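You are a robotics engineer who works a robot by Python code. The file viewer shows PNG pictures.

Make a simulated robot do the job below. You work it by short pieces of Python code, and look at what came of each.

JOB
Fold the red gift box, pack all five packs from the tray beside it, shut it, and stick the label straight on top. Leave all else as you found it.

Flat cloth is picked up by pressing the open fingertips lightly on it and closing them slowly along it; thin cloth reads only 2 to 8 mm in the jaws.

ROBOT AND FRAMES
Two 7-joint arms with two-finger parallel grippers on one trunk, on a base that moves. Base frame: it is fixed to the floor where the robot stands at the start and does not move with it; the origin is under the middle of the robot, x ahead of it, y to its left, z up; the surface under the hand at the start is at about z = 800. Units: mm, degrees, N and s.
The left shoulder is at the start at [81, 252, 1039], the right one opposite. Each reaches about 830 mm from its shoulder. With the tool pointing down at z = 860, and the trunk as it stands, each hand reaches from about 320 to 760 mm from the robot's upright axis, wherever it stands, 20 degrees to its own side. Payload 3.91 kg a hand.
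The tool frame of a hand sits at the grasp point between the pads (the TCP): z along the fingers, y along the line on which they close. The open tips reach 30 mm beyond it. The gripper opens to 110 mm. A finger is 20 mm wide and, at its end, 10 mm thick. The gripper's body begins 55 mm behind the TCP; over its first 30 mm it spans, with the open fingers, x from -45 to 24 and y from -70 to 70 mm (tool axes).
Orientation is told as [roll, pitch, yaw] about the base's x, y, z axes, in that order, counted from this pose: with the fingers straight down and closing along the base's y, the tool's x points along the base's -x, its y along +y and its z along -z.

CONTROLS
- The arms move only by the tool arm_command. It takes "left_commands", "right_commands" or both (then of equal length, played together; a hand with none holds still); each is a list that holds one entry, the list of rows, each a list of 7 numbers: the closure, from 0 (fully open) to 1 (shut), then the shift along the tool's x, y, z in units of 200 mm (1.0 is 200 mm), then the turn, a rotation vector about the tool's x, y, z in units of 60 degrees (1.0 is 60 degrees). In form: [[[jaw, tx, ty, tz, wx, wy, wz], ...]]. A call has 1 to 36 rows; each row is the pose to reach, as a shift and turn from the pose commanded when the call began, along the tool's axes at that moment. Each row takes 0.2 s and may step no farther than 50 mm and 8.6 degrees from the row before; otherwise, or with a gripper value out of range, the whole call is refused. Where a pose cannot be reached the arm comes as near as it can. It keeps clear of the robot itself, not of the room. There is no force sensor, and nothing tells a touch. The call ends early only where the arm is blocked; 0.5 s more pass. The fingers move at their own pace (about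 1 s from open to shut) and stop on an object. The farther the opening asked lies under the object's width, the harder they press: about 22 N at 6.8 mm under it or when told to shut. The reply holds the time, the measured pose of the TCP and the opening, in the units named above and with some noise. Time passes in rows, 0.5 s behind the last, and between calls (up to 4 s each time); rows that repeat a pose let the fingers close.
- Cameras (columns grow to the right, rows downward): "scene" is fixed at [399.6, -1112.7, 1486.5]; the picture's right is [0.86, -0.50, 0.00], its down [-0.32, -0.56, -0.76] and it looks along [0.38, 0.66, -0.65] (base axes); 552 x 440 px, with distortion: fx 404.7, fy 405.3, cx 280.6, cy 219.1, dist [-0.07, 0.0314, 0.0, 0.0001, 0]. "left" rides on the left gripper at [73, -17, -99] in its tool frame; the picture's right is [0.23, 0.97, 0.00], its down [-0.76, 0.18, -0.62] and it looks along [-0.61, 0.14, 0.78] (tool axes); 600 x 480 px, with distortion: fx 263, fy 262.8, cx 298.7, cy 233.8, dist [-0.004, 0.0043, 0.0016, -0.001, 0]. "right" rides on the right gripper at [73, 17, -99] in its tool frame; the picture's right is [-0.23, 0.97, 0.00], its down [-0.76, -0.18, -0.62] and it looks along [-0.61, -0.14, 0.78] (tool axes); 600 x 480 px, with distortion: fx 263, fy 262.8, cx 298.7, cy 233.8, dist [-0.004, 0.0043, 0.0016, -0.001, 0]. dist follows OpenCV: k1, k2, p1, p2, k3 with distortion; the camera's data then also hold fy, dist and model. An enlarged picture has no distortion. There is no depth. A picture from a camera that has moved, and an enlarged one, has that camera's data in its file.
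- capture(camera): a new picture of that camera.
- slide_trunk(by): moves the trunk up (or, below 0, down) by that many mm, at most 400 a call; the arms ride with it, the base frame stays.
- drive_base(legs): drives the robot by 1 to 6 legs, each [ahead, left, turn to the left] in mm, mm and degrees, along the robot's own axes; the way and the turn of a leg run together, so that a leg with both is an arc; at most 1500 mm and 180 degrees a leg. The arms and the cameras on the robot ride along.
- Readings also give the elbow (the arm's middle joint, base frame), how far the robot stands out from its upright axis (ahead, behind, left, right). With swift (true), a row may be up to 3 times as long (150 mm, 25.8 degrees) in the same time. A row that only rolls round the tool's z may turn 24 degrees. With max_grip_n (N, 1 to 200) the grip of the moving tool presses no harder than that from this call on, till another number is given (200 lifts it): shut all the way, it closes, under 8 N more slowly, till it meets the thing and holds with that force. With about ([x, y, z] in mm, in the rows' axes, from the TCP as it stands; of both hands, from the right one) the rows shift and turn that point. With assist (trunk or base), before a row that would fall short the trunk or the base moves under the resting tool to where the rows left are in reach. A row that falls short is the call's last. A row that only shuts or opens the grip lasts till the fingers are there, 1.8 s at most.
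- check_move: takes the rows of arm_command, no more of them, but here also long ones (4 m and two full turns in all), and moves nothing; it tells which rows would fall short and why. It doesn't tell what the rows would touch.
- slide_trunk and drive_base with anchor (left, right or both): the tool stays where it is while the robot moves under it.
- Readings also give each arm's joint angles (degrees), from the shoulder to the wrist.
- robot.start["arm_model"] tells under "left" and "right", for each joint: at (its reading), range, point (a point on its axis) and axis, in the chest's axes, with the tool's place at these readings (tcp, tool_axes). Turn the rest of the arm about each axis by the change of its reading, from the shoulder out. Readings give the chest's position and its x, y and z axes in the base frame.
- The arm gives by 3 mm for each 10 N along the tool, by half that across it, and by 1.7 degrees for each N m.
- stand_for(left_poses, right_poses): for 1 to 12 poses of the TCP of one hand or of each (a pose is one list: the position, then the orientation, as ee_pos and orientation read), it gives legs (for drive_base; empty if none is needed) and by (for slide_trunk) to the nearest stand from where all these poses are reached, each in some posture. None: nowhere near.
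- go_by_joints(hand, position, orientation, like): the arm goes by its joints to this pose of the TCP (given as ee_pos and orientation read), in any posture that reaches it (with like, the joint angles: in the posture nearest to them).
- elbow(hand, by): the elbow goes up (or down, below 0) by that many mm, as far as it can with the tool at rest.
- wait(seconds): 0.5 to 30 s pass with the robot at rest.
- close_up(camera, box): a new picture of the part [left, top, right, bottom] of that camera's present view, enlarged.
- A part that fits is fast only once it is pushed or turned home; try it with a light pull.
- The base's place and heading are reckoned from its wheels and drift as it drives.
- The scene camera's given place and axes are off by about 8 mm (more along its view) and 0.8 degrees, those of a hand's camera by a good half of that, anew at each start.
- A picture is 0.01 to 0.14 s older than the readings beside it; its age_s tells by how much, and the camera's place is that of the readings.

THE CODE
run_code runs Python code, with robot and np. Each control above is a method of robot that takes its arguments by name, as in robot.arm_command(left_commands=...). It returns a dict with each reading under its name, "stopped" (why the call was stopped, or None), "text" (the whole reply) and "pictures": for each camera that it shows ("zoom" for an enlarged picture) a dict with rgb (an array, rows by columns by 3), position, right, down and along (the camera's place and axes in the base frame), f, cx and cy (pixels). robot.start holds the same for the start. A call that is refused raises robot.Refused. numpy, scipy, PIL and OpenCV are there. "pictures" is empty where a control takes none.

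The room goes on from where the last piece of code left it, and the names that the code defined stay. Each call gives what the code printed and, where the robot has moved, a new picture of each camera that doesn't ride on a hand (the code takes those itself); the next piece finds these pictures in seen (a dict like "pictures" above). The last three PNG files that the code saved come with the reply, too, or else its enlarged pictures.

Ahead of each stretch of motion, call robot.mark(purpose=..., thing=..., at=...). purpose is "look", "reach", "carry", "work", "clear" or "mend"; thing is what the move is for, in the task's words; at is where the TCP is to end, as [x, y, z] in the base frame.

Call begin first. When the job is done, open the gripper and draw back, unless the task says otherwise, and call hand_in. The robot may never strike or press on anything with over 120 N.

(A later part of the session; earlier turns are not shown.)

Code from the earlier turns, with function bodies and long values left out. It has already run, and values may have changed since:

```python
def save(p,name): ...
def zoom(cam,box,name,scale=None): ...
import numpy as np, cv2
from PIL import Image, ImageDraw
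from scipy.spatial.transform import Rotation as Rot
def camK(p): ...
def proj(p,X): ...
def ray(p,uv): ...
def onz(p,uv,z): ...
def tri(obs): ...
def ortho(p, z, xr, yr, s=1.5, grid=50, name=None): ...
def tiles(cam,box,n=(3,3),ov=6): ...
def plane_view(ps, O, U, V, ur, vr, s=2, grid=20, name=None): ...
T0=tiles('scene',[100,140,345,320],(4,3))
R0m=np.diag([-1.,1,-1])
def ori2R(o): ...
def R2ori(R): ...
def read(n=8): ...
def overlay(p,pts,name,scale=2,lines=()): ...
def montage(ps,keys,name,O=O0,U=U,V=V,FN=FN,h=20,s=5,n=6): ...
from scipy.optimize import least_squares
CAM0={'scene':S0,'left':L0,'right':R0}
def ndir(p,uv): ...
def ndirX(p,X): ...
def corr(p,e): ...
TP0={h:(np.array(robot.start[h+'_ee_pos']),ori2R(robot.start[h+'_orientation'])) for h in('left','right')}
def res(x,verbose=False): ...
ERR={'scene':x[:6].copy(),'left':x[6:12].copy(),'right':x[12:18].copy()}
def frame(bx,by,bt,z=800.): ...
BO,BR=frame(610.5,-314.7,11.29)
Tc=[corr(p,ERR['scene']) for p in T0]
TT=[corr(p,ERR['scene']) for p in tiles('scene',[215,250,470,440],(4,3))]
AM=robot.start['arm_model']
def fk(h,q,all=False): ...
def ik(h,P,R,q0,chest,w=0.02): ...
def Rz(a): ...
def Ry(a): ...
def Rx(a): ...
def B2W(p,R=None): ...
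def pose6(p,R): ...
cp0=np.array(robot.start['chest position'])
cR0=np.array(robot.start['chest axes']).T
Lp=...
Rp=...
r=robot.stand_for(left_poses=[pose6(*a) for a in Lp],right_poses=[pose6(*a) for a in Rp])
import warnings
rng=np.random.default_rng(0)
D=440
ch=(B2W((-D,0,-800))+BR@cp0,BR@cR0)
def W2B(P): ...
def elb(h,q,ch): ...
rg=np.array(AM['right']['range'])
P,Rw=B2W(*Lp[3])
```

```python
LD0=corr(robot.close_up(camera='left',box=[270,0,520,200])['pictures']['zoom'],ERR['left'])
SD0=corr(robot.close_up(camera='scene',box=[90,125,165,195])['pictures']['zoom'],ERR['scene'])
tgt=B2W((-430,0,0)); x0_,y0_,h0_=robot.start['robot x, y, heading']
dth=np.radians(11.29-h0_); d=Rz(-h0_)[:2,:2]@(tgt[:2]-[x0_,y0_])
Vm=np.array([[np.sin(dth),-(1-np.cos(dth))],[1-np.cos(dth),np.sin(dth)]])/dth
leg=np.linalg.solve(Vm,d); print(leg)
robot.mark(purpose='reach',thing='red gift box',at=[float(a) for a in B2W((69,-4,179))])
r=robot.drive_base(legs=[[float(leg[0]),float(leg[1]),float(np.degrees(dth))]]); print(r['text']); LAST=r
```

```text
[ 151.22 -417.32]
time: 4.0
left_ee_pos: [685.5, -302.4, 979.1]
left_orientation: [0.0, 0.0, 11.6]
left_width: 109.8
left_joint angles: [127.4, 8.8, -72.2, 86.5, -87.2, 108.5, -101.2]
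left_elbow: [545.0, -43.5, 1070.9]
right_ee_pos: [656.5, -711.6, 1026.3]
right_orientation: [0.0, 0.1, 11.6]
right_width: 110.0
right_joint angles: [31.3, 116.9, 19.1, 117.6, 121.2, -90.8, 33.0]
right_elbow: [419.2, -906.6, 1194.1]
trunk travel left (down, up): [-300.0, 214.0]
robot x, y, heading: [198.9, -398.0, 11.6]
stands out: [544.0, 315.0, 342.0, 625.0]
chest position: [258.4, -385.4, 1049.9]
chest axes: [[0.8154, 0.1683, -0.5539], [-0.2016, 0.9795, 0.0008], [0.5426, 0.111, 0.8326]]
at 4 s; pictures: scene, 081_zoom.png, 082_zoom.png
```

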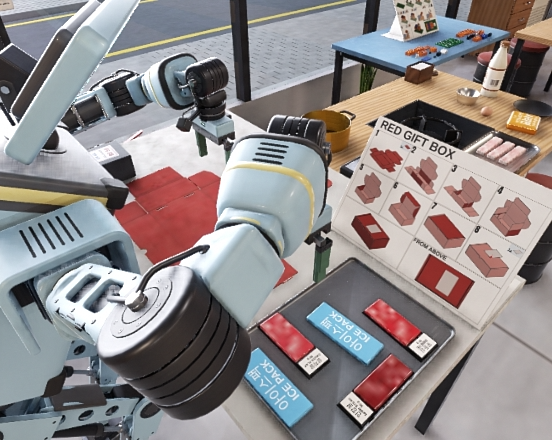

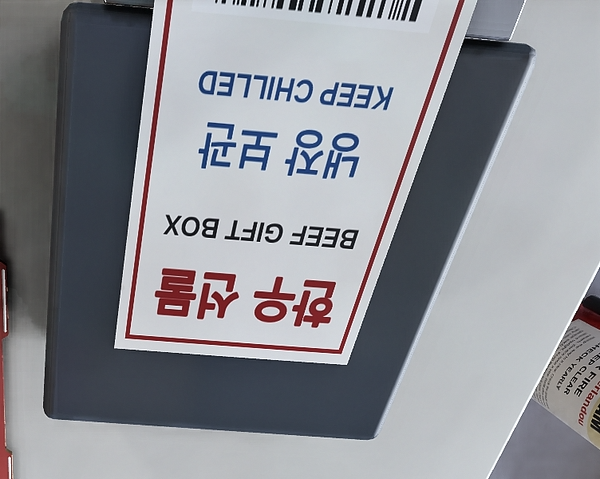

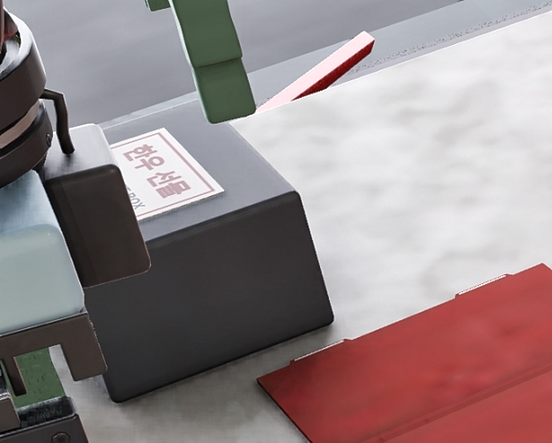

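```python
CIT={}
for h in('left','right'):
    P,R=TP0[h]; K,d,Rc,t=camK(corr(CAM0[h],ERR[h])); CIT[h]=(R.T@(t-P),Rc@R)
def meas(h,r=None):
    r=r or LAST; return np.array(r[h+'_ee_pos'],float),ori2R(r[h+'_orientation'])
def fixcam(p,h,pose):
    P,R=pose; q=dict(p); q['position']=P+R@CIT[h][0]; q['right'],q['down'],q['along']=CIT[h][1]@R.T; return q
def hand(h,box=None,pose=None):
    p=robot.capture(camera=h)['pictures'][h] if box is None else robot.close_up(camera=h,box=box)['pictures']['zoom']
    return fixcam(p,h,pose or meas(h))
def htiles(h,box=(0,0,600,330),n=(4,3),pose=None):
    return [fixcam(p,h,pose or meas(h)) for p in tiles(h,list(box),n)]
TL1=htiles('left'); TR1=htiles('right')
plane_view(TL1,BO+[0,0,2.3],BR[:,0],BR[:,1],(-200,330),(-320,330),s=1.9,grid=50,name='a.png')
plane_view(TR1,BO+[0,0,2.3],BR[:,0],BR[:,1],(-200,330),(-700,-100),s=1.9,grid=50,name='b.png')
Image.fromarray(hand('left')['rgb']).save('c.png')
print(W2B(meas('left')[0]),W2B(meas('right')[0]))
```

```text
[ 75.96  -2.62 179.1 ] [ -32.59 -398.23  226.3 ]
at 4 s; pictures: a.png, b.png, c.png
```

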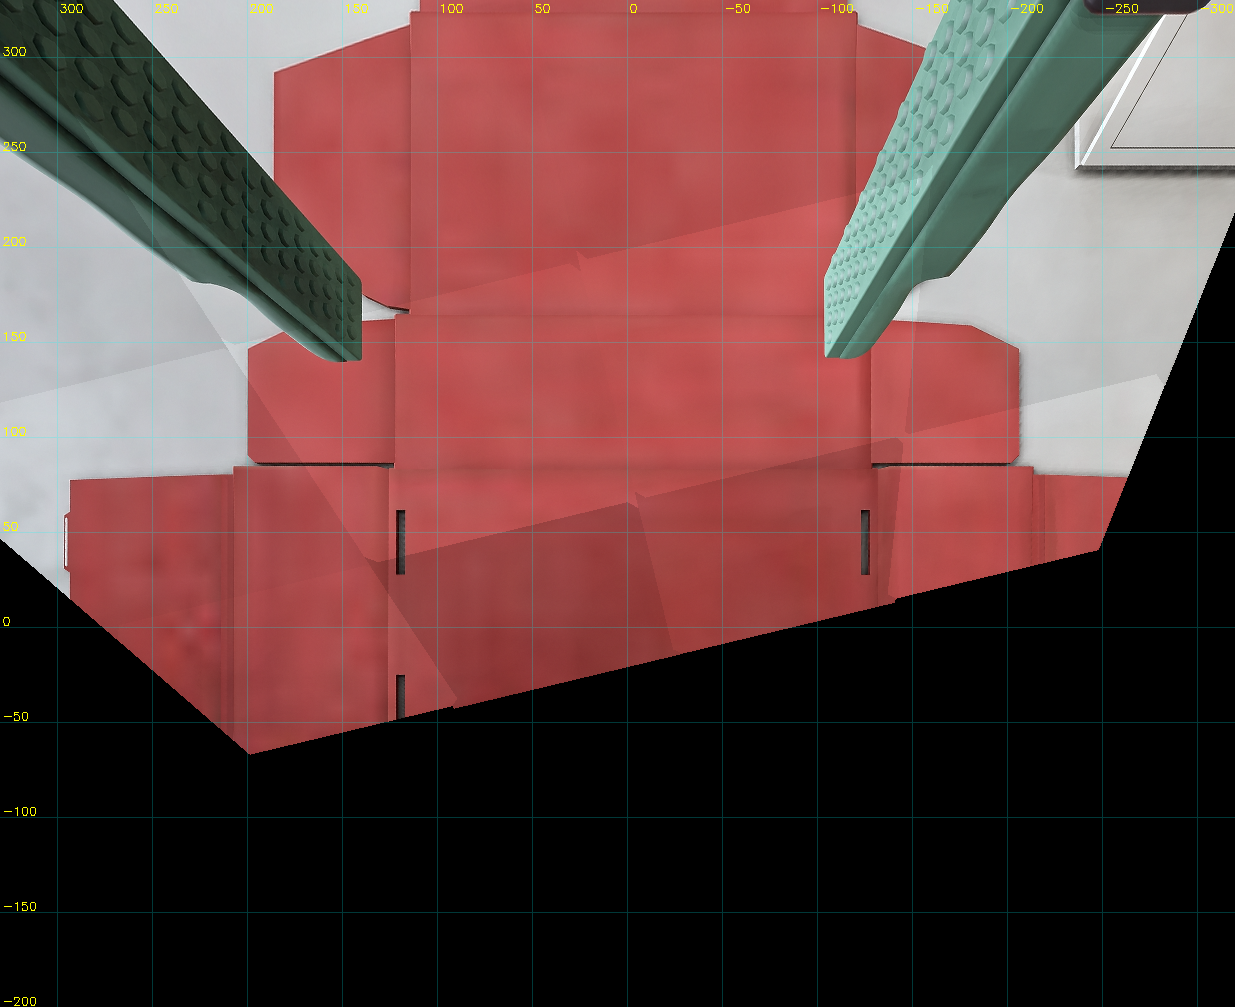

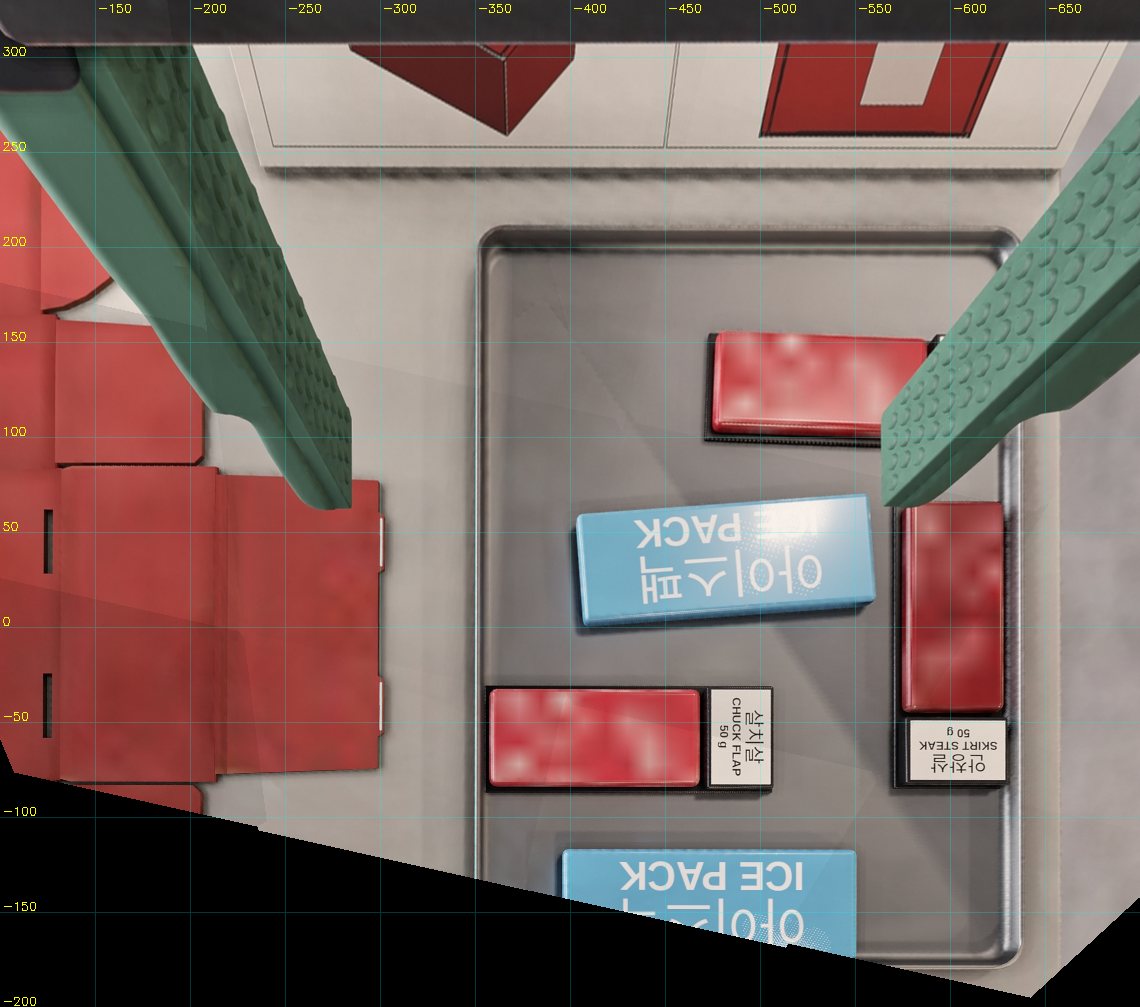

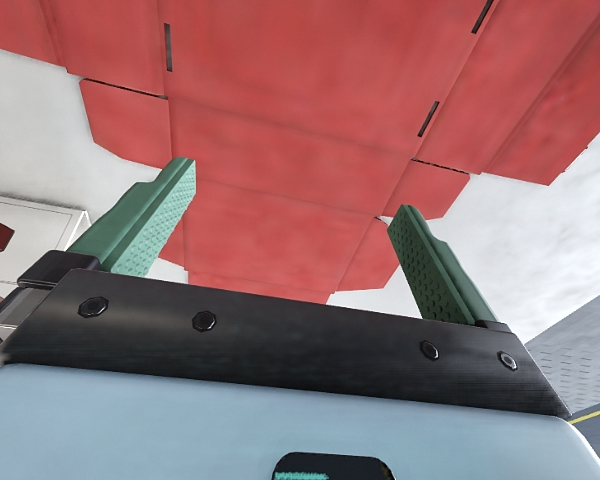

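```python
from scipy.interpolate import PchipInterpolator
from scipy.spatial.transform import Slerp
ODO=BR@np.array([1.5,-3.0,0]); BO=BO+ODO; BO0=BO.copy(); BR0=BR.copy()
def scene(box=None):
    p=robot.capture(camera='scene')['pictures']['scene'] if box is None else robot.close_up(camera='scene',box=box)['pictures']['zoom']
    p=corr(p,ERR['scene']); p['position']=p['position']+ODO; return p
CMD={h:meas(h) for h in('left','right')}; JAW={'left':0.,'right':0.}
for h in CMD: CMD[h]=(CMD[h][0],ori2R([0,0,11.6]))
def jw(w): return float(np.clip(1-w/110,0,1))
def ang(A,B): return np.degrees(Rot.from_matrix(A.T@B).magnitude())
def spline(h,wps,start=None,jaw=None,wstep=7.5,n=None):
    """wps: (p_box,R_box,jaw,step) -> list of (P,R,jaw) world rows"""
    P0,R0_=start or CMD[h]; Ps=[P0];Rs=[R0_];Js=[JAW[h] if jaw is None else jaw];ts=[0]
    for p,R,j,st in wps:
        P,Rw=B2W(p,R); ts.append(ts[-1]+max(np.linalg.norm(P-Ps[-1])/st,ang(Rs[-1],Rw)/wstep,abs(j-Js[-1])*4,0.3)); Ps.append(P);Rs.append(Rw);Js.append(j)
    ts=np.array(ts); f=PchipInterpolator(ts,np.array(Ps)); sl=Slerp(ts,Rot.from_matrix(np.array(Rs)))
    N=n or int(np.ceil(ts[-1]))
    while True:
        tt=np.linspace(0,ts[-1],N+1); tt[-1]=ts[-1]; PP=f(tt); RR=sl(tt).as_matrix()
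        if np.linalg.norm(np.diff(PP,axis=0),axis=1).max()<49 and max(ang(RR[i],RR[i+1]) for i in range(N))<8.4: break
        N+=1
    return [(PP[i],RR[i],float(np.interp(tt[i],ts,Js))) for i in range(1,N+1)]
def direct(lst): return [B2W(p,R)+(j,) for p,R,j in lst]
def torows(h,seq,start=None):
    P0,R0_=start or CMD[h]
    return [[float(j)]+[float(a) for a in R0_.T@(P-P0)/200]+[float(a) for a in np.degrees(Rot.from_matrix(R0_.T@R).as_rotvec())/60] for P,R,j in seq]
def status(r=None):
    r=r or LAST
    for h in('left','right'):
        P,R=meas(h,r); e=BR.T@(P-CMD[h][0]); er=BR.T@np.degrees(Rot.from_matrix(R@CMD[h][1].T).as_rotvec())
        print(h,'at',W2B(P).round(1),'err',e.round(1),'rot',er.round(1),'w',r[h+'_width'],'q',np.round(r[h+'_joint angles']),'elb',W2B(r[h+'_elbow']).round(0))
    print('t',r['time'],'stopped',r['stopped'],'chest',r['chest position'])
def go(left=None,right=None,show=True,**kw):
    global LAST
    S={h:list(s) for h,s in(('left',left),('right',right)) if s}
    N=max(len(s) for s in S.values())
    for h in S: S[h]+= [S[h][-1]]*(N-len(S[h]))
    k=int(np.ceil(N/36)); m=int(np.ceil(N/k))
    for a in range(0,N,m):
        args={h+'_commands':[torows(h,S[h][a:a+m])] for h in S}
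        r=robot.arm_command(**args,**kw); LAST=r
        for h in S: CMD[h]=S[h][a:a+m][-1][:2]; JAW[h]=S[h][a:a+m][-1][2]
        extra=[l for l in r['text'].split('\n') if not l.startswith(('time','left_','right_','trunk travel','robot x','stands','chest'))]
        if extra: print(extra)
        if r['stopped']: print('STOPPED',r['stopped']); break
    if show: status()
    return r
def check(left=None,right=None):
    args={h+'_commands':[torows(h,s[:36])] for h,s in(('left',left),('right',right)) if s}
    if len(args)==2:
        N=max(len(a[0]) for a in args.values())
        for a in args.values(): a[0]+=[a[0][-1]]*(N-len(a[0]))
    r=robot.check_move(**args); print(r['text']); return r
def mark(purpose,thing,p): robot.mark(purpose=purpose,thing=thing,at=[float(a) for a in B2W(p)])
def chest(): return np.array(LAST['chest position']),np.array(LAST['chest axes']).T
s=spline('left',[((-120,90,120),R0m,1,40),((-180,100,55),R0m,1,40),((-180,100,30),R0m,1,10)])
print(len(s)); check(left=s)
print(ik('left',*B2W((-180,100,30),R0m),np.array(LAST['left_joint angles']),chest()))
qR,e1,e2=ik('right',*B2W((-10,-70,110),R0m),np.array([118,22,-85,114,85,-95,88.]),chest()); print(qR,e1,e2)
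q0=np.array(LAST['right_joint angles']); ch=chest()
for t in np.linspace(0,1,9):
    P,R,pts=fk('right',q0+(qR-q0)*t,True); print(W2B(ch[0]+ch[1]@P).round(0),(BR.T@ch[1]@R)[:,2].round(2),W2B(ch[0]+ch[1]@pts[3]).round(0))
```

```text
11
left hand would fall short: row 7, 8, 9, 10, 11 (row 7: the arm would meet the robot's body; short by 14.0 mm and 0.0 degrees; the last pose is in reach with the trunk moved by 100.0 mm; with assist the robot looks for a place from which the rows are in reach)
(array([109.34,  22.71, -83.68, 143.5 , -92.25, 102.14, -59.98]), np.float64(14.06038994965361), np.float64(5.180271719606585))
[123.68  27.08 -78.85 117.76  95.29 -99.9   91.47] 0.0013620222283666514 0.00025875272626687325
[ -35. -394.  227.] [ 0.  0. -1.] [-306. -542.  396.]
[ -43. -420.  194.] [ 0.02  0.14 -0.99] [-326. -569.  335.]
[ -40. -414.  155.] [ 0.01  0.28 -0.96] [-321. -581.  270.]
[ -25. -378.  122.] [-0.02  0.38 -0.92] [-291. -578.  213.]
[  -7. -321.  102.] [-0.07  0.44 -0.9 ] [-241. -561.  172.]
[   6. -251.   96.] [-0.13  0.43 -0.89] [-180. -529.  154.]
[   9. -180.  100.] [-0.15  0.34 -0.93] [-119. -485.  163.]
[   2. -117.  107.] [-0.12  0.19 -0.97] [ -66. -432.  195.]
[-10. -70. 110.] [ 0. -0. -1.] [ -32. -373.  244.]
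at 4 s; pictures: scene
```

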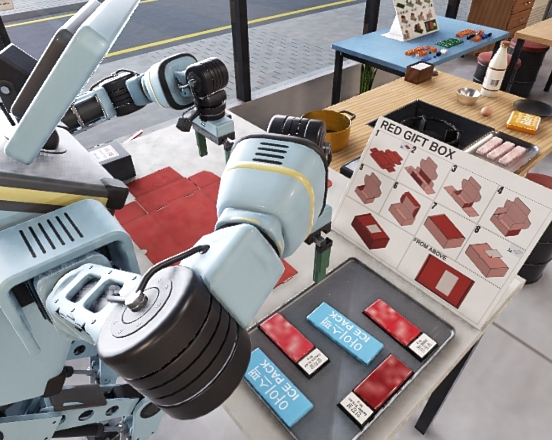

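```python
def tcp_from(pt,R,off): return np.array(pt,float)-R@np.array(off,float)
RF=Ry(-1.65)@Rz(-90)@R0m; print(RF)
for v in (95,):
    s=spline('left',[((-60,80,130),Rz(-60)@R0m,0,40),(tcp_from((-170,v,25),RF,(0,-55,30)),RF,0,40),(tcp_from((-170,v,0),RF,(0,-55,30)),RF,0,10),
       (tcp_from((-150,v,40),RF,(0,-55,30)),RF,0,20),(tcp_from((-45,v,55),Rz(-70)@R0m,(0,-20,30)),Rz(-70)@R0m,jw(40),20)])
    print(len(s)); check(left=s)
    q=np.array(LAST['left_joint angles'])
    for P,R,j in s: q,e1,e2=ik('left',P,R,q,chest()); print(W2B(P).round(0),q.round(0),round(e1,1))
```

```text
[[-0.    1.    0.03]
 [ 1.    0.    0.  ]
 [-0.    0.03 -1.  ]]
21
every row is in reach
[ 57.  14. 178.] [ 127.   12.  -71.   92.  -86.  109. -105.] 0.0
[ 39.  26. 175.] [ 126.   14.  -71.   98.  -85.  109. -109.] 0.0
[ 23.  38. 171.] [ 125.   17.  -70.  103.  -84.  110. -114.] 0.0
[  6.  48. 165.] [ 124.   19.  -69.  108.  -83.  110. -118.] 0.0
[-10.  58. 158.] [ 122.   21.  -69.  113.  -83.  109. -123.] 0.0
[-25.  66. 151.] [ 121.   22.  -69.  117.  -83.  109. -128.] 0.0
[-41.  73. 142.] [ 120.   23.  -68.  121.  -82.  109. -133.] 0.0
[-56.  79. 133.] [ 118.   24.  -68.  125.  -83.  109. -137.] 0.0
[-71.  83. 121.] [ 117.   25.  -69.  129.  -83.  108. -142.] 0.0
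[-89.  88. 102.] [ 115.   26.  -70.  134.  -86.  107. -146.] 0.0
[-105.   92.   81.] [ 112.   27.  -72.  137.  -89.  106. -151.] 0.0
[-115.   95.   63.] [ 110.   27.  -75.  140.  -92.  105. -157.] 0.0
[-116.   95.   49.] [ 109.   28.  -77.  140.  -95.  104. -160.] 0.0
[-116.   95.   37.] [ 108.   28.  -78.  140.  -98.  104. -161.] 0.0
[-116.   95.   32.] [ 107.   28.  -79.  140.  -99.  103. -161.] 0.0
[-111.   95.   46.] [ 109.   28.  -77.  139.  -96.  104. -162.] 0.0
[-100.   95.   68.] [ 111.   28.  -74.  137.  -92.  105. -163.] 0.0
[-87.  95.  76.] [ 112.   28.  -73.  135.  -91.  105. -162.] 0.0
[-70.  97.  81.] [ 112.   29.  -73.  132.  -90.  106. -160.] 0.0
[-50.  99.  84.] [ 113.   30.  -72.  128.  -90.  106. -159.] 0.0
[-26. 102.  85.] [ 113.   30.  -72.  124.  -91.  106. -158.] 0.0
at 4 s; pictures: scene
```

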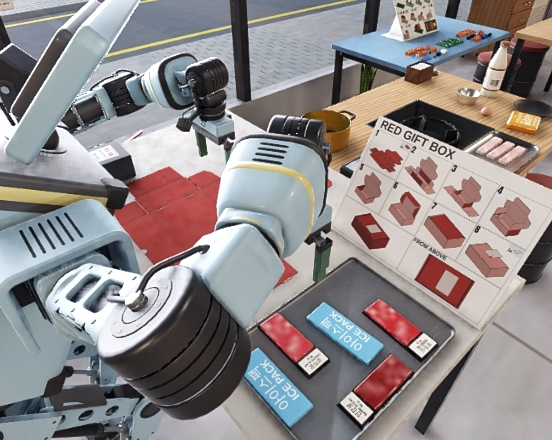

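```python
pL=tcp_from((-168,95,15),RF,(0,-55,30))
mark('reach','front wall of the red gift box',pL)
go(left=spline('left',[((-60,80,130),Rz(-60)@R0m,0,45),(pL,RF,0,35)]))
mark('reach','base of the red gift box',(-10,-70,32))
P,Rw=B2W((-10,-70,115),R0m)
r=robot.go_by_joints(hand='right',position=[float(a) for a in P],orientation=[float(a) for a in R2ori(Rw)],like=[120.,26.,-78.,118.,92.,-101.,91.]); LAST=r; CMD['right']=(P,Rw); print(r['text']); status()
Image.fromarray(hand('left')['rgb']).save('a.png'); Image.fromarray(hand('right')['rgb']).save('b.png')
TR2=htiles('right'); plane_view(TR2,BO+[0,0,2.3],BR[:,0],BR[:,1],(-200,200),(-310,310),s=1.9,grid=50,name='c.png')
```

```text
["left joints allow a turn about the tool's z of: [10.0, -330.0]"]
left at [-114.7   97.    46.5] err [-0.8  2.  -0.1] rot [-0.1  0.2 -0.2] w 109.8 q [ 118.   29.  -86.  140.  -93.   95. -160.] elb [-41. 395. 212.]
right at [ -35.8 -393.9  226.6] err [-1.7  1.4  0.3] rot [-0.1  0.1  0. ] w 110.0 q [ 31. 117.  19. 118. 121. -91.  33.] elb [-303. -540.  395.]
t 7.1 stopped None chest [258.5, -384.6, 1049.2]
time: 11.2
left_ee_pos: [481.4, -244.9, 846.9]
left_orientation: [1.6, -0.1, -78.6]
left_width: 109.8
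left_joint angles: [118.3, 29.4, -85.7, 140.1, -93.1, 95.1, -160.0]
left_elbow: [491.7, 64.5, 1011.0]
right_ee_pos: [616.6, -388.4, 915.0]
right_orientation: [-0.3, 0.1, 11.3]
right_width: 110.0
right_joint angles: [122.2, 26.7, -76.4, 117.7, 95.0, -102.3, 91.8]
right_elbow: [654.2, -687.4, 1035.7]
trunk travel left (down, up): [-300.0, 214.0]
robot x, y, heading: [198.7, -397.7, 11.6]
stands out: [471.0, 316.0, 454.0, 441.0]
chest position: [258.6, -384.7, 1049.1]
chest axes: [[0.8157, 0.1678, -0.5536], [-0.2014, 0.9795, 0.0], [0.5422, 0.1115, 0.8328]]
left at [-114.4   96.7   46.9] err [-0.6  1.7  0.3] rot [-0.1  0.   0.1] w 109.8 q [ 118.   29.  -86.  140.  -93.   95. -160.] elb [-44. 398. 211.]
right at [ -9.9 -70.5 115. ] err [ 0.1 -0.5  0. ] rot [-0.3  0.1  0. ] w 110.0 q [ 122.   27.  -76.  118.   95. -102.   92.] elb [ -32. -371.  236.]
t 11.2 stopped None chest [258.6, -384.7, 1049.1]
at 11 s; pictures: scene, a.png, b.png, c.png
```

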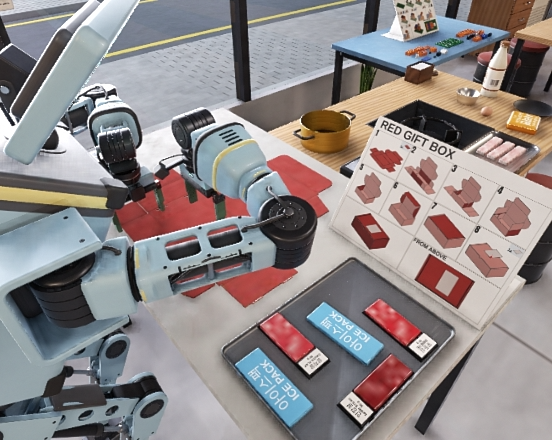

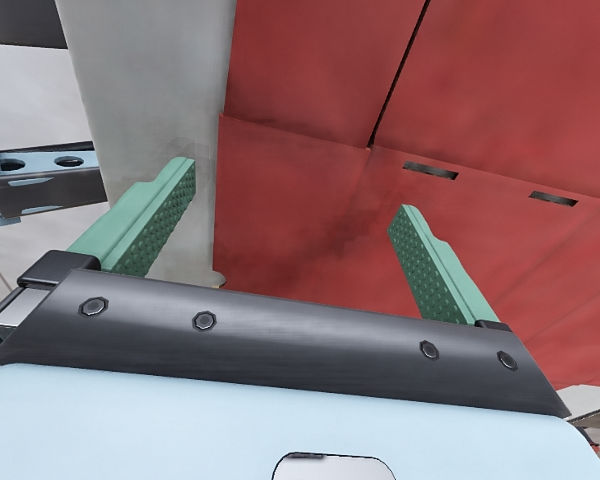

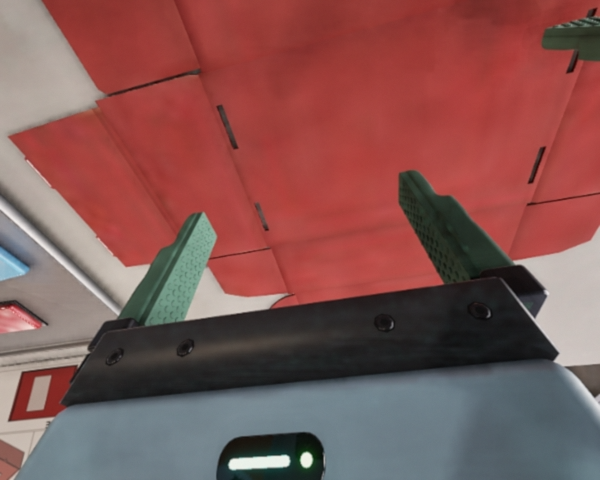

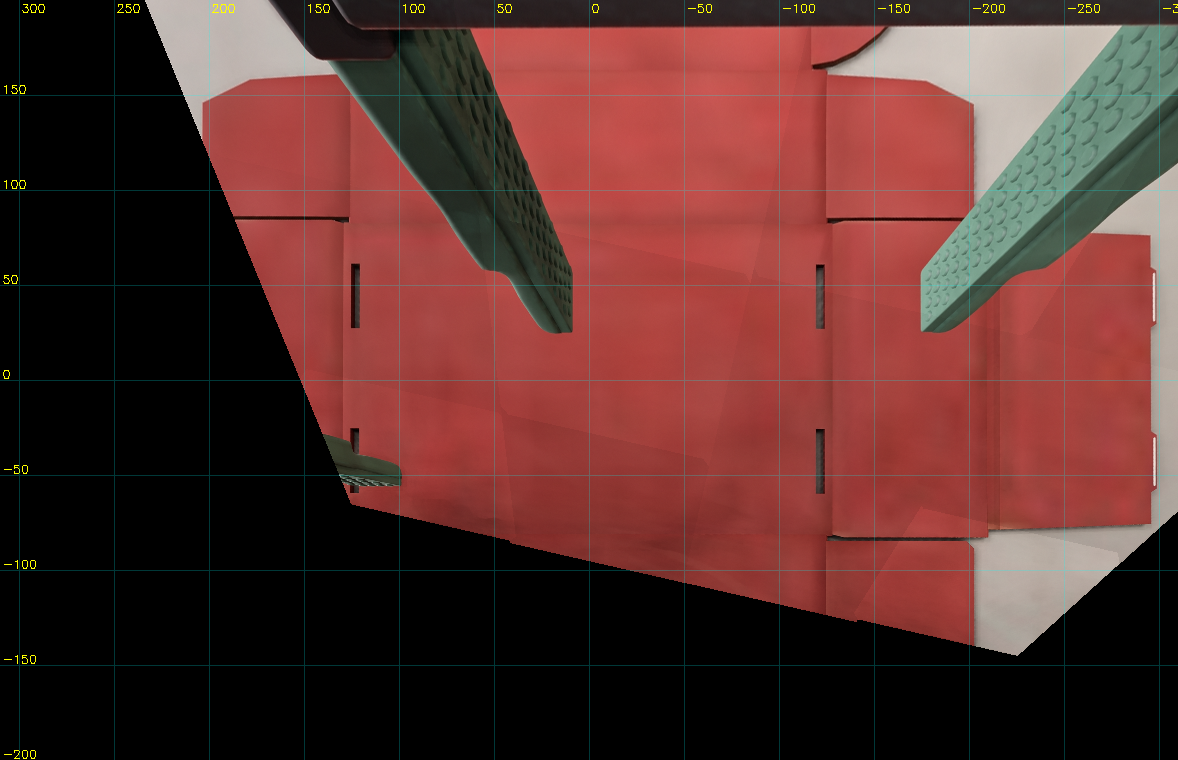

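```python
CMD['left']=(CMD['left'][0]+BR@np.array([-0.7,1.85,0.1]),CMD['left'][1])
TL2=htiles('left',(100,0,600,300),(3,2),pose=CMD['left']); plane_view(TL2,BO+[0,0,2.3],BR[:,0],BR[:,1],(-200,-20),(20,200),s=5,grid=10,name='a.png')
mark('work','base of the red gift box',(-10,-70,28))
sR=spline('right',[((-10,-70,42),R0m,jw(80),30),((-10,-70,27.5),R0m,jw(80),6)])
sL=spline('left',[(tcp_from((-168,95,-0.5),RF,(0,-55,30)),RF,0,4)],n=len(sR))
go(left=sL,right=sR)
print('L tip',W2B(meas('left')[0]+meas('left')[1]@[0,-55,30]),'R tip',W2B(meas('right')[0]+meas('right')[1]@[0,0,30]))
Image.fromarray(hand('left',[130,110,280,230])['rgb']).resize((1200,958)).save('b.png')
```

```text
["left joints allow a turn about the tool's z of: [10.0, -330.0]", "right joints allow a turn about the tool's z of: [80.0, -260.0]"]
left at [-113.4   94.2   31.5] err [ 0.5 -0.8  0.4] rot [0.1 0.3 0. ] w 109.8 q [ 116.   29.  -88.  139.  -96.   94. -160.] elb [-40. 393. 204.]
right at [-10.4 -71.1  32. ] err [-0.4 -1.1  4.5] rot [ 0.  -0.4  0. ] w 79.8 q [114.  28. -83. 119.  84. -96.  91.] elb [ -36. -374.  195.]
t 12.5 stopped None chest [257.7, -384.4, 1050.3]
L tip [-167.67   94.22    0.17] R tip [-10.17 -71.1    2.  ]
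at 12 s; pictures: scene, a.png, b.png
```

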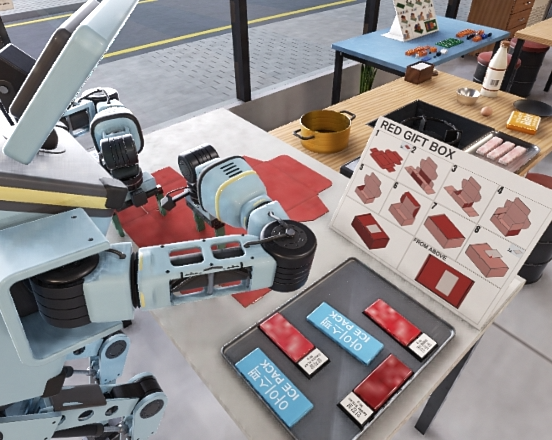

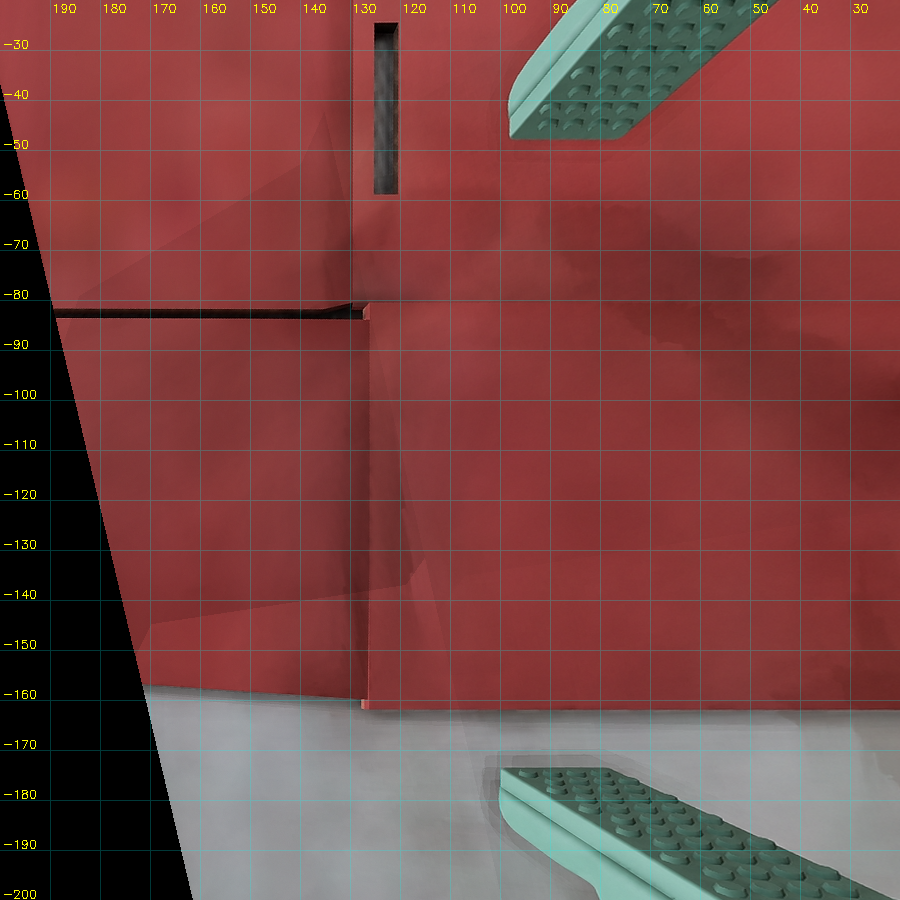

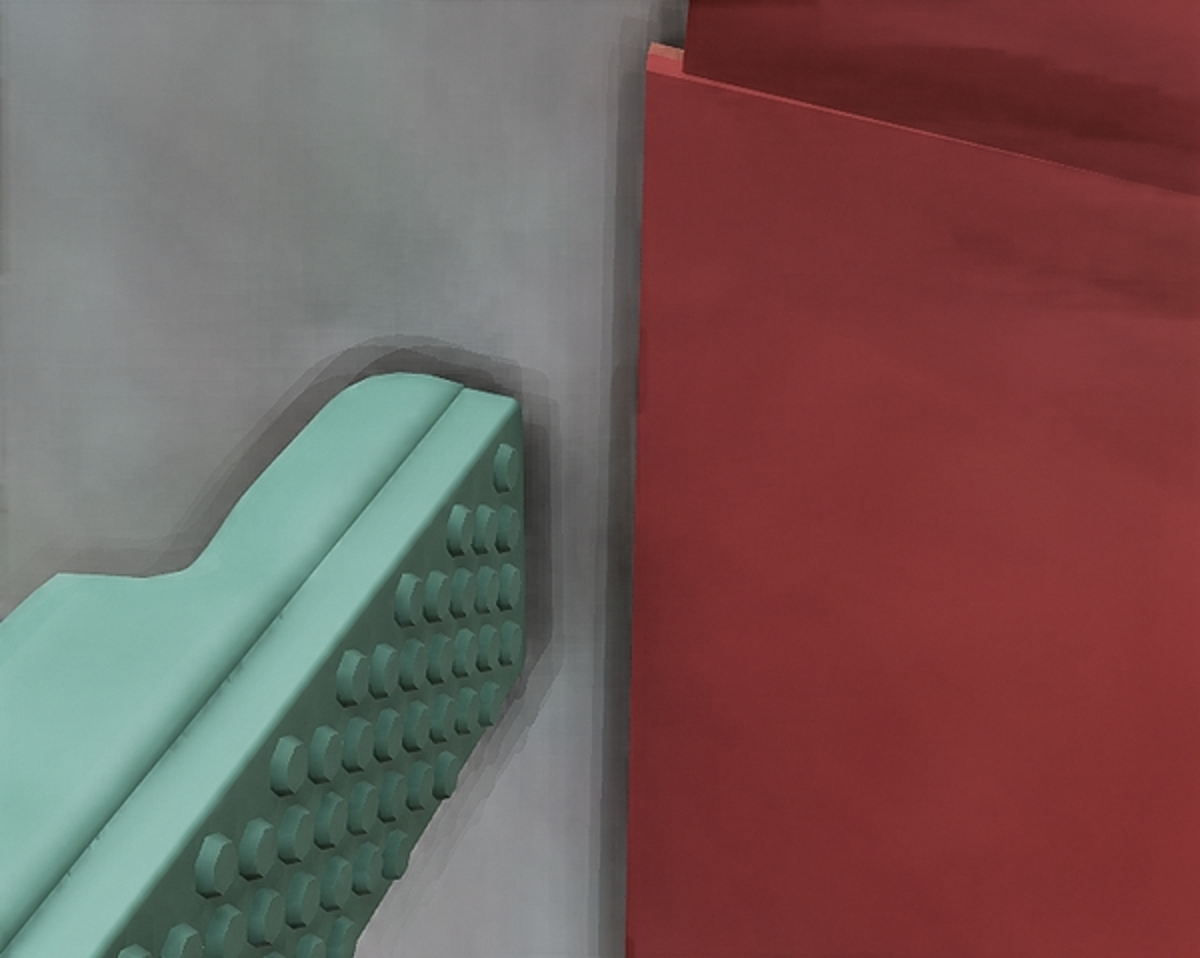

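```python
shift=BR@np.array([0.7,0.7,0]); BO=BO+shift
def frontpt(th,dl,v=94.3):
    t=np.radians(th); r=81.1-dl; return np.array([-81.5-r*np.cos(t),v,r*np.sin(t)])
pts=[np.array([-166,94.3,-0.5]),np.array([-163,94.3,-0.5]),np.array([-161,94.3,-0.5]),np.array([-159.8,94.3,-0.4])]+[frontpt(t,d) for t,d in((1,2.8),(3,2.8),(6,2.9),(10,3),(15,3.1),(20,3.2),(26,3.3))]
seq=direct([(tcp_from(p,RF,(0,-55,30)),RF,0) for p in pts])
mark('work','front wall of the red gift box',W2B(seq[-1][0]))
go(left=seq)
Image.fromarray(hand('left')['rgb']).resize((1200,960)).save('a.png')
Image.fromarray(scene([100,140,260,300])['rgb']).resize((1104,886)).save('b.png')
```

```text
["left joints allow a turn about the tool's z of: [0.0, -330.0]"]
left at [-97.5  94.1  64.9] err [-0.2 -0.2 -0.8] rot [-0.2  0.1  0.1] w 109.8 q [ 120.   30.  -83.  137.  -90.   96. -164.] elb [-44. 396. 221.]
right at [-10.6 -71.7  32. ] err [ 0.1 -1.   4.5] rot [-0.  -0.2 -0.3] w 79.7 q [114.  28. -83. 119.  84. -96.  91.] elb [ -38. -376.  195.]
t 15.1 stopped None chest [258.1, -384.3, 1050.1]
at 15 s; pictures: scene, a.png, b.png
```

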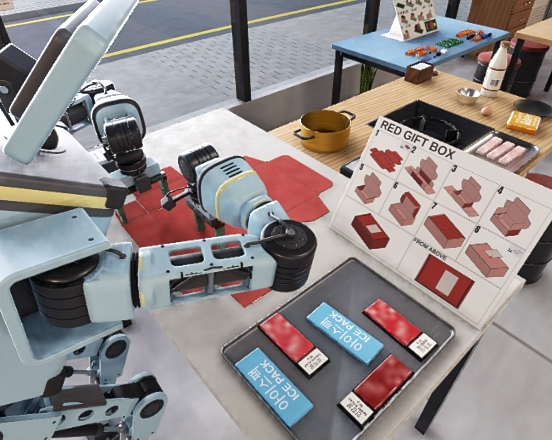

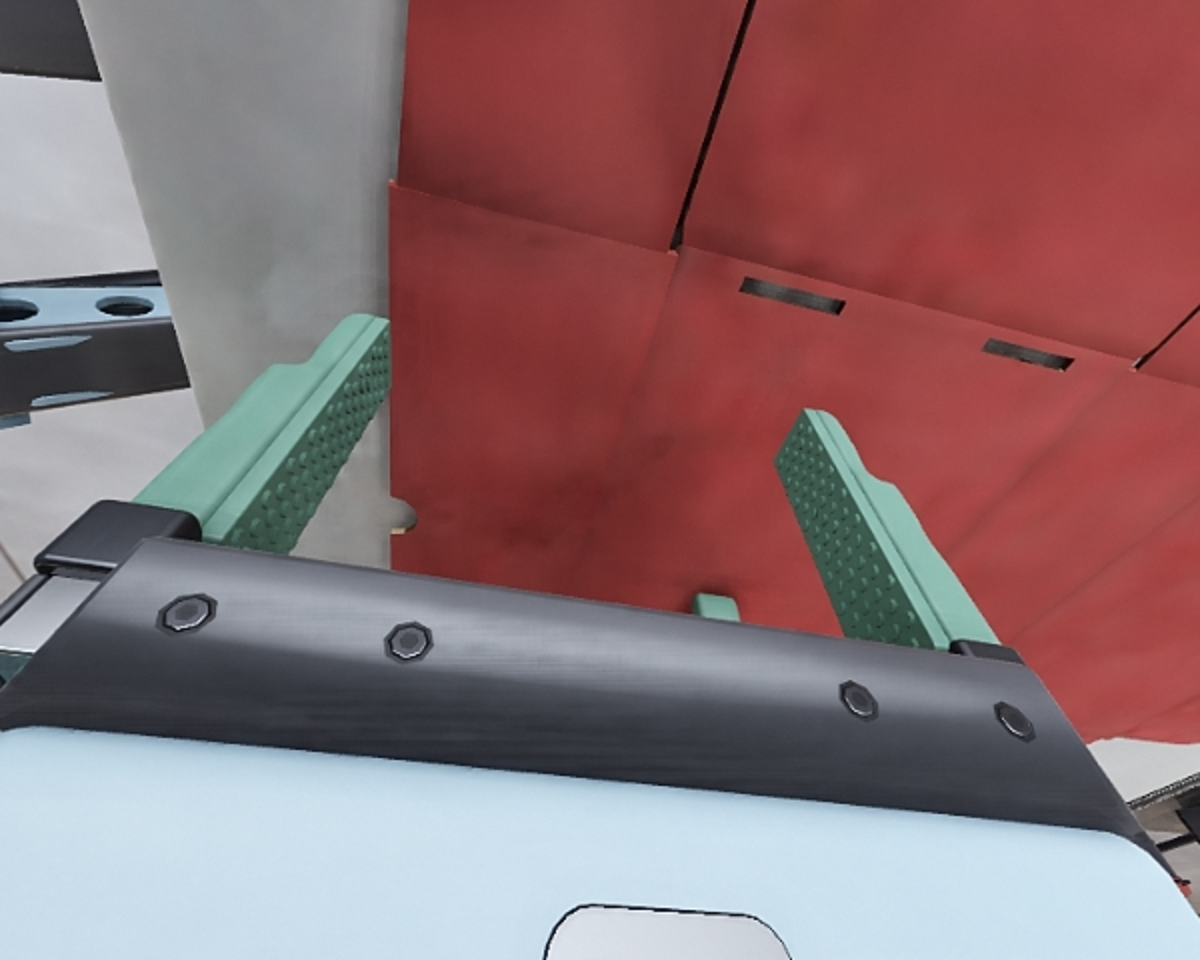

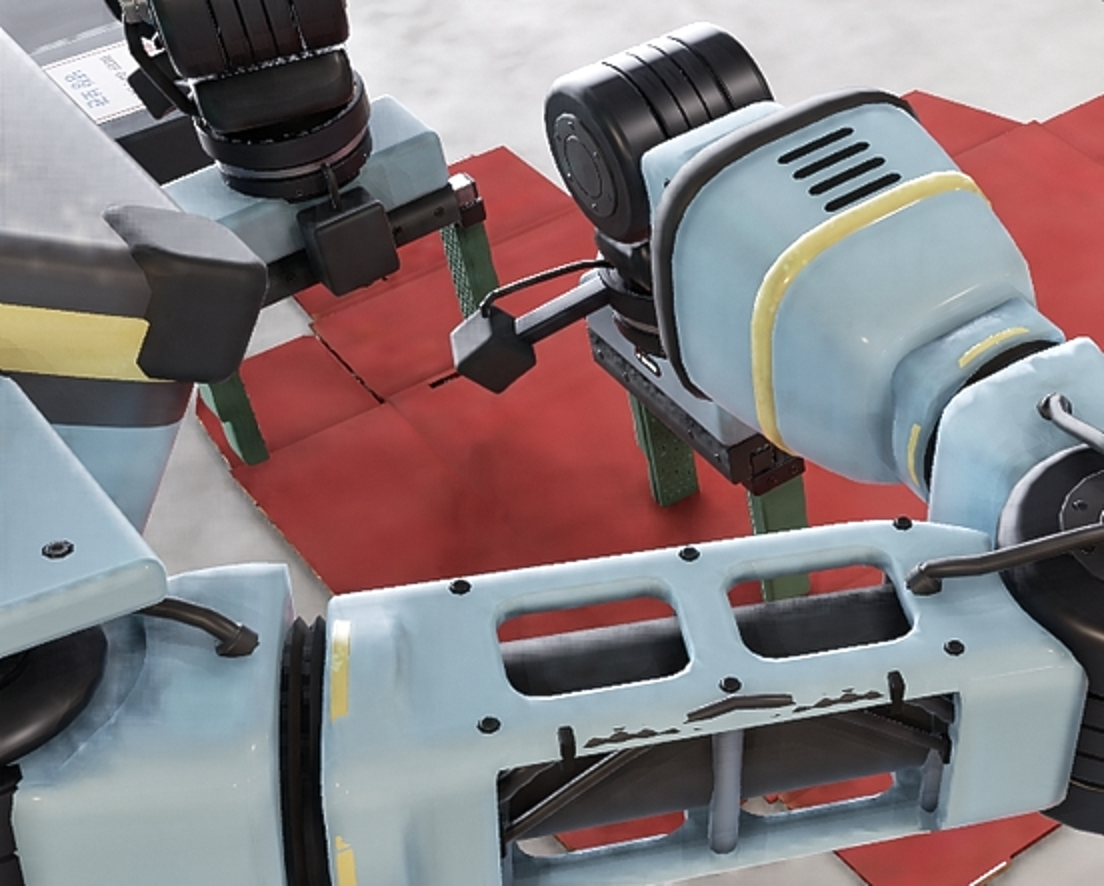

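```python
TL3=htiles('left',(100,0,600,300),(3,2),pose=CMD['left']); plane_view(TL3,BO+[0,0,2.3],BR[:,0],BR[:,1],(-200,100),(-20,220),s=3.6,grid=10,name='a.png')
TR3=htiles('right',(0,0,600,300),(3,2)); plane_view(TR3,BO+[0,0,2.3],BR[:,0],BR[:,1],(-100,170),(-220,140),s=3.2,grid=10,name='b.png')
```

```text
at 15 s; pictures: a.png, b.png
```

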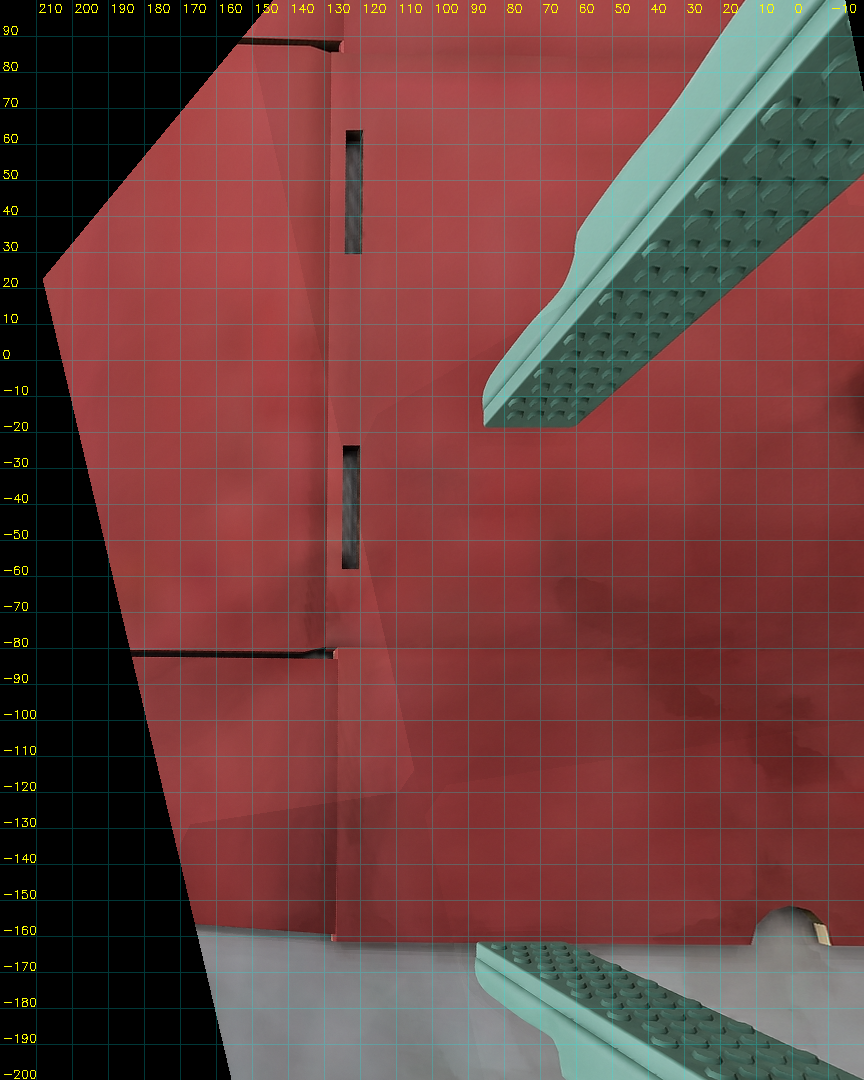

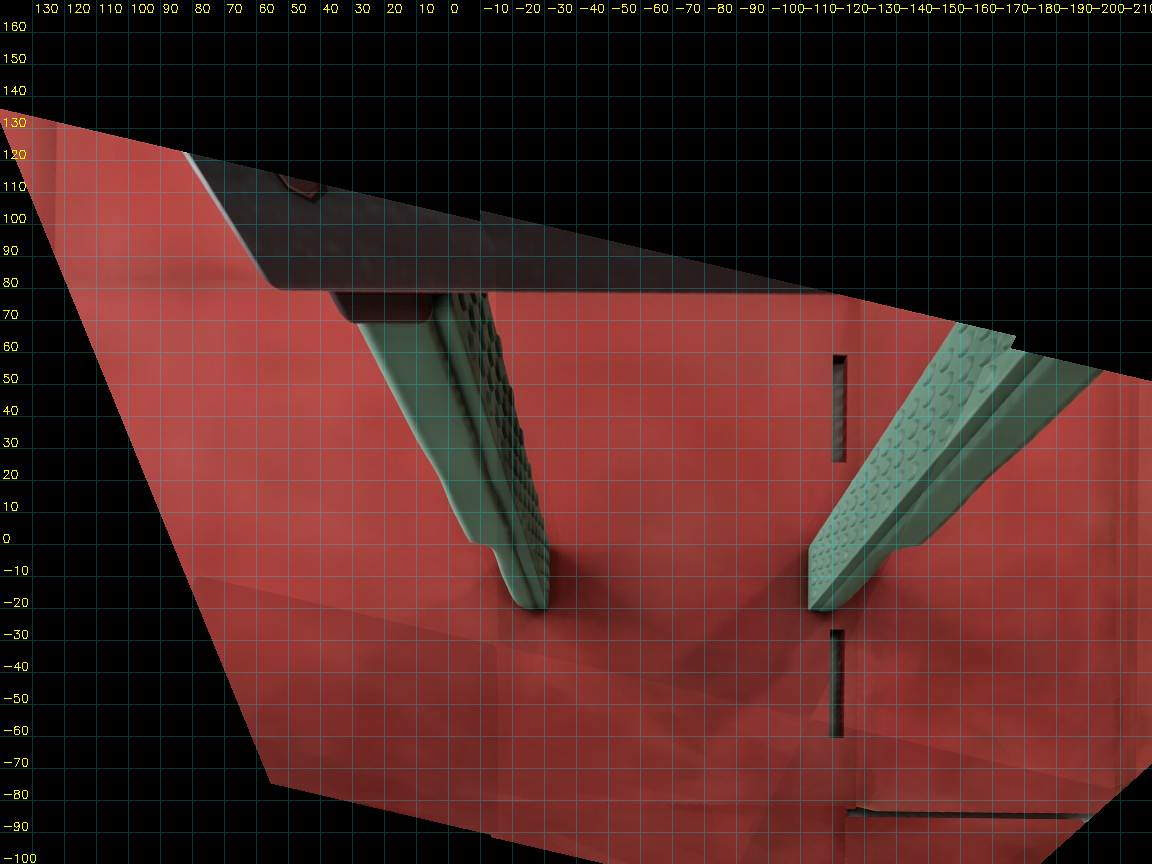

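```python
def rebase(du,dv,dth):
    global BO,BR
    BO=BO+BR@np.array([du,dv,0.]); BR=BR@Rz(dth)
rebase(1.1,0.2,-0.55)
vF=66
pr=W2B(CMD['right'][0]); Rr=BR.T@CMD['right'][1]
sL=spline('left',[(tcp_from((-164,80,18),RF,(0,-55,30)),RF,0,25),(tcp_from((-167,vF,4),RF,(0,-55,30)),RF,0,15),(tcp_from((-166.5,vF,-0.8),RF,(0,-55,30)),RF,0,4)])
sL+=direct([(tcp_from((u,vF,-0.8),RF,(0,-55,30)),RF,0) for u in(-163.5,-160.5,-158.5,-157)])
sR=spline('right',[((pr[0],pr[1],23),Rr,jw(80),2)])
check(left=sL)
mark('mend','front wall of the red gift box',W2B(sL[-1][0]))
go(left=sL,right=sR)
print('L tip',W2B(meas('left')[0]+meas('left')[1]@[0,-55,30]))
Image.fromarray(hand('left',[150,130,250,210])['rgb']).resize((1200,958)).save('a.png')
TL3=htiles('left',(100,0,600,300),(3,2)); plane_view(TL3,BO+[0,0,2.3],BR[:,0],BR[:,1],(-200,100),(-20,220),s=3.6,grid=10,name='b.png')
```

```text
every row is in reach
["left joints allow a turn about the tool's z of: [10.0, -330.0]", "right joints allow a turn about the tool's z of: [80.0, -260.0]"]
left at [-107.    65.4   32.1] err [-4.1 -0.6  1.3] rot [ 0.   0.3 -0.1] w 109.8 q [ 116.   24.  -88.  134.  -96.   95. -161.] elb [-37. 366. 204.]
right at [-10.4 -71.6  31.9] err [ 0.7 -0.6  8.9] rot [ 0.  -0.6 -0.4] w 79.8 q [114.  28. -83. 119.  84. -96.  91.] elb [ -36. -378.  191.]
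t 17.0 stopped None chest [256.6, -384.2, 1049.8]
L tip [-161.34   65.54    0.86]
at 17 s; pictures: scene, a.png, b.png
```

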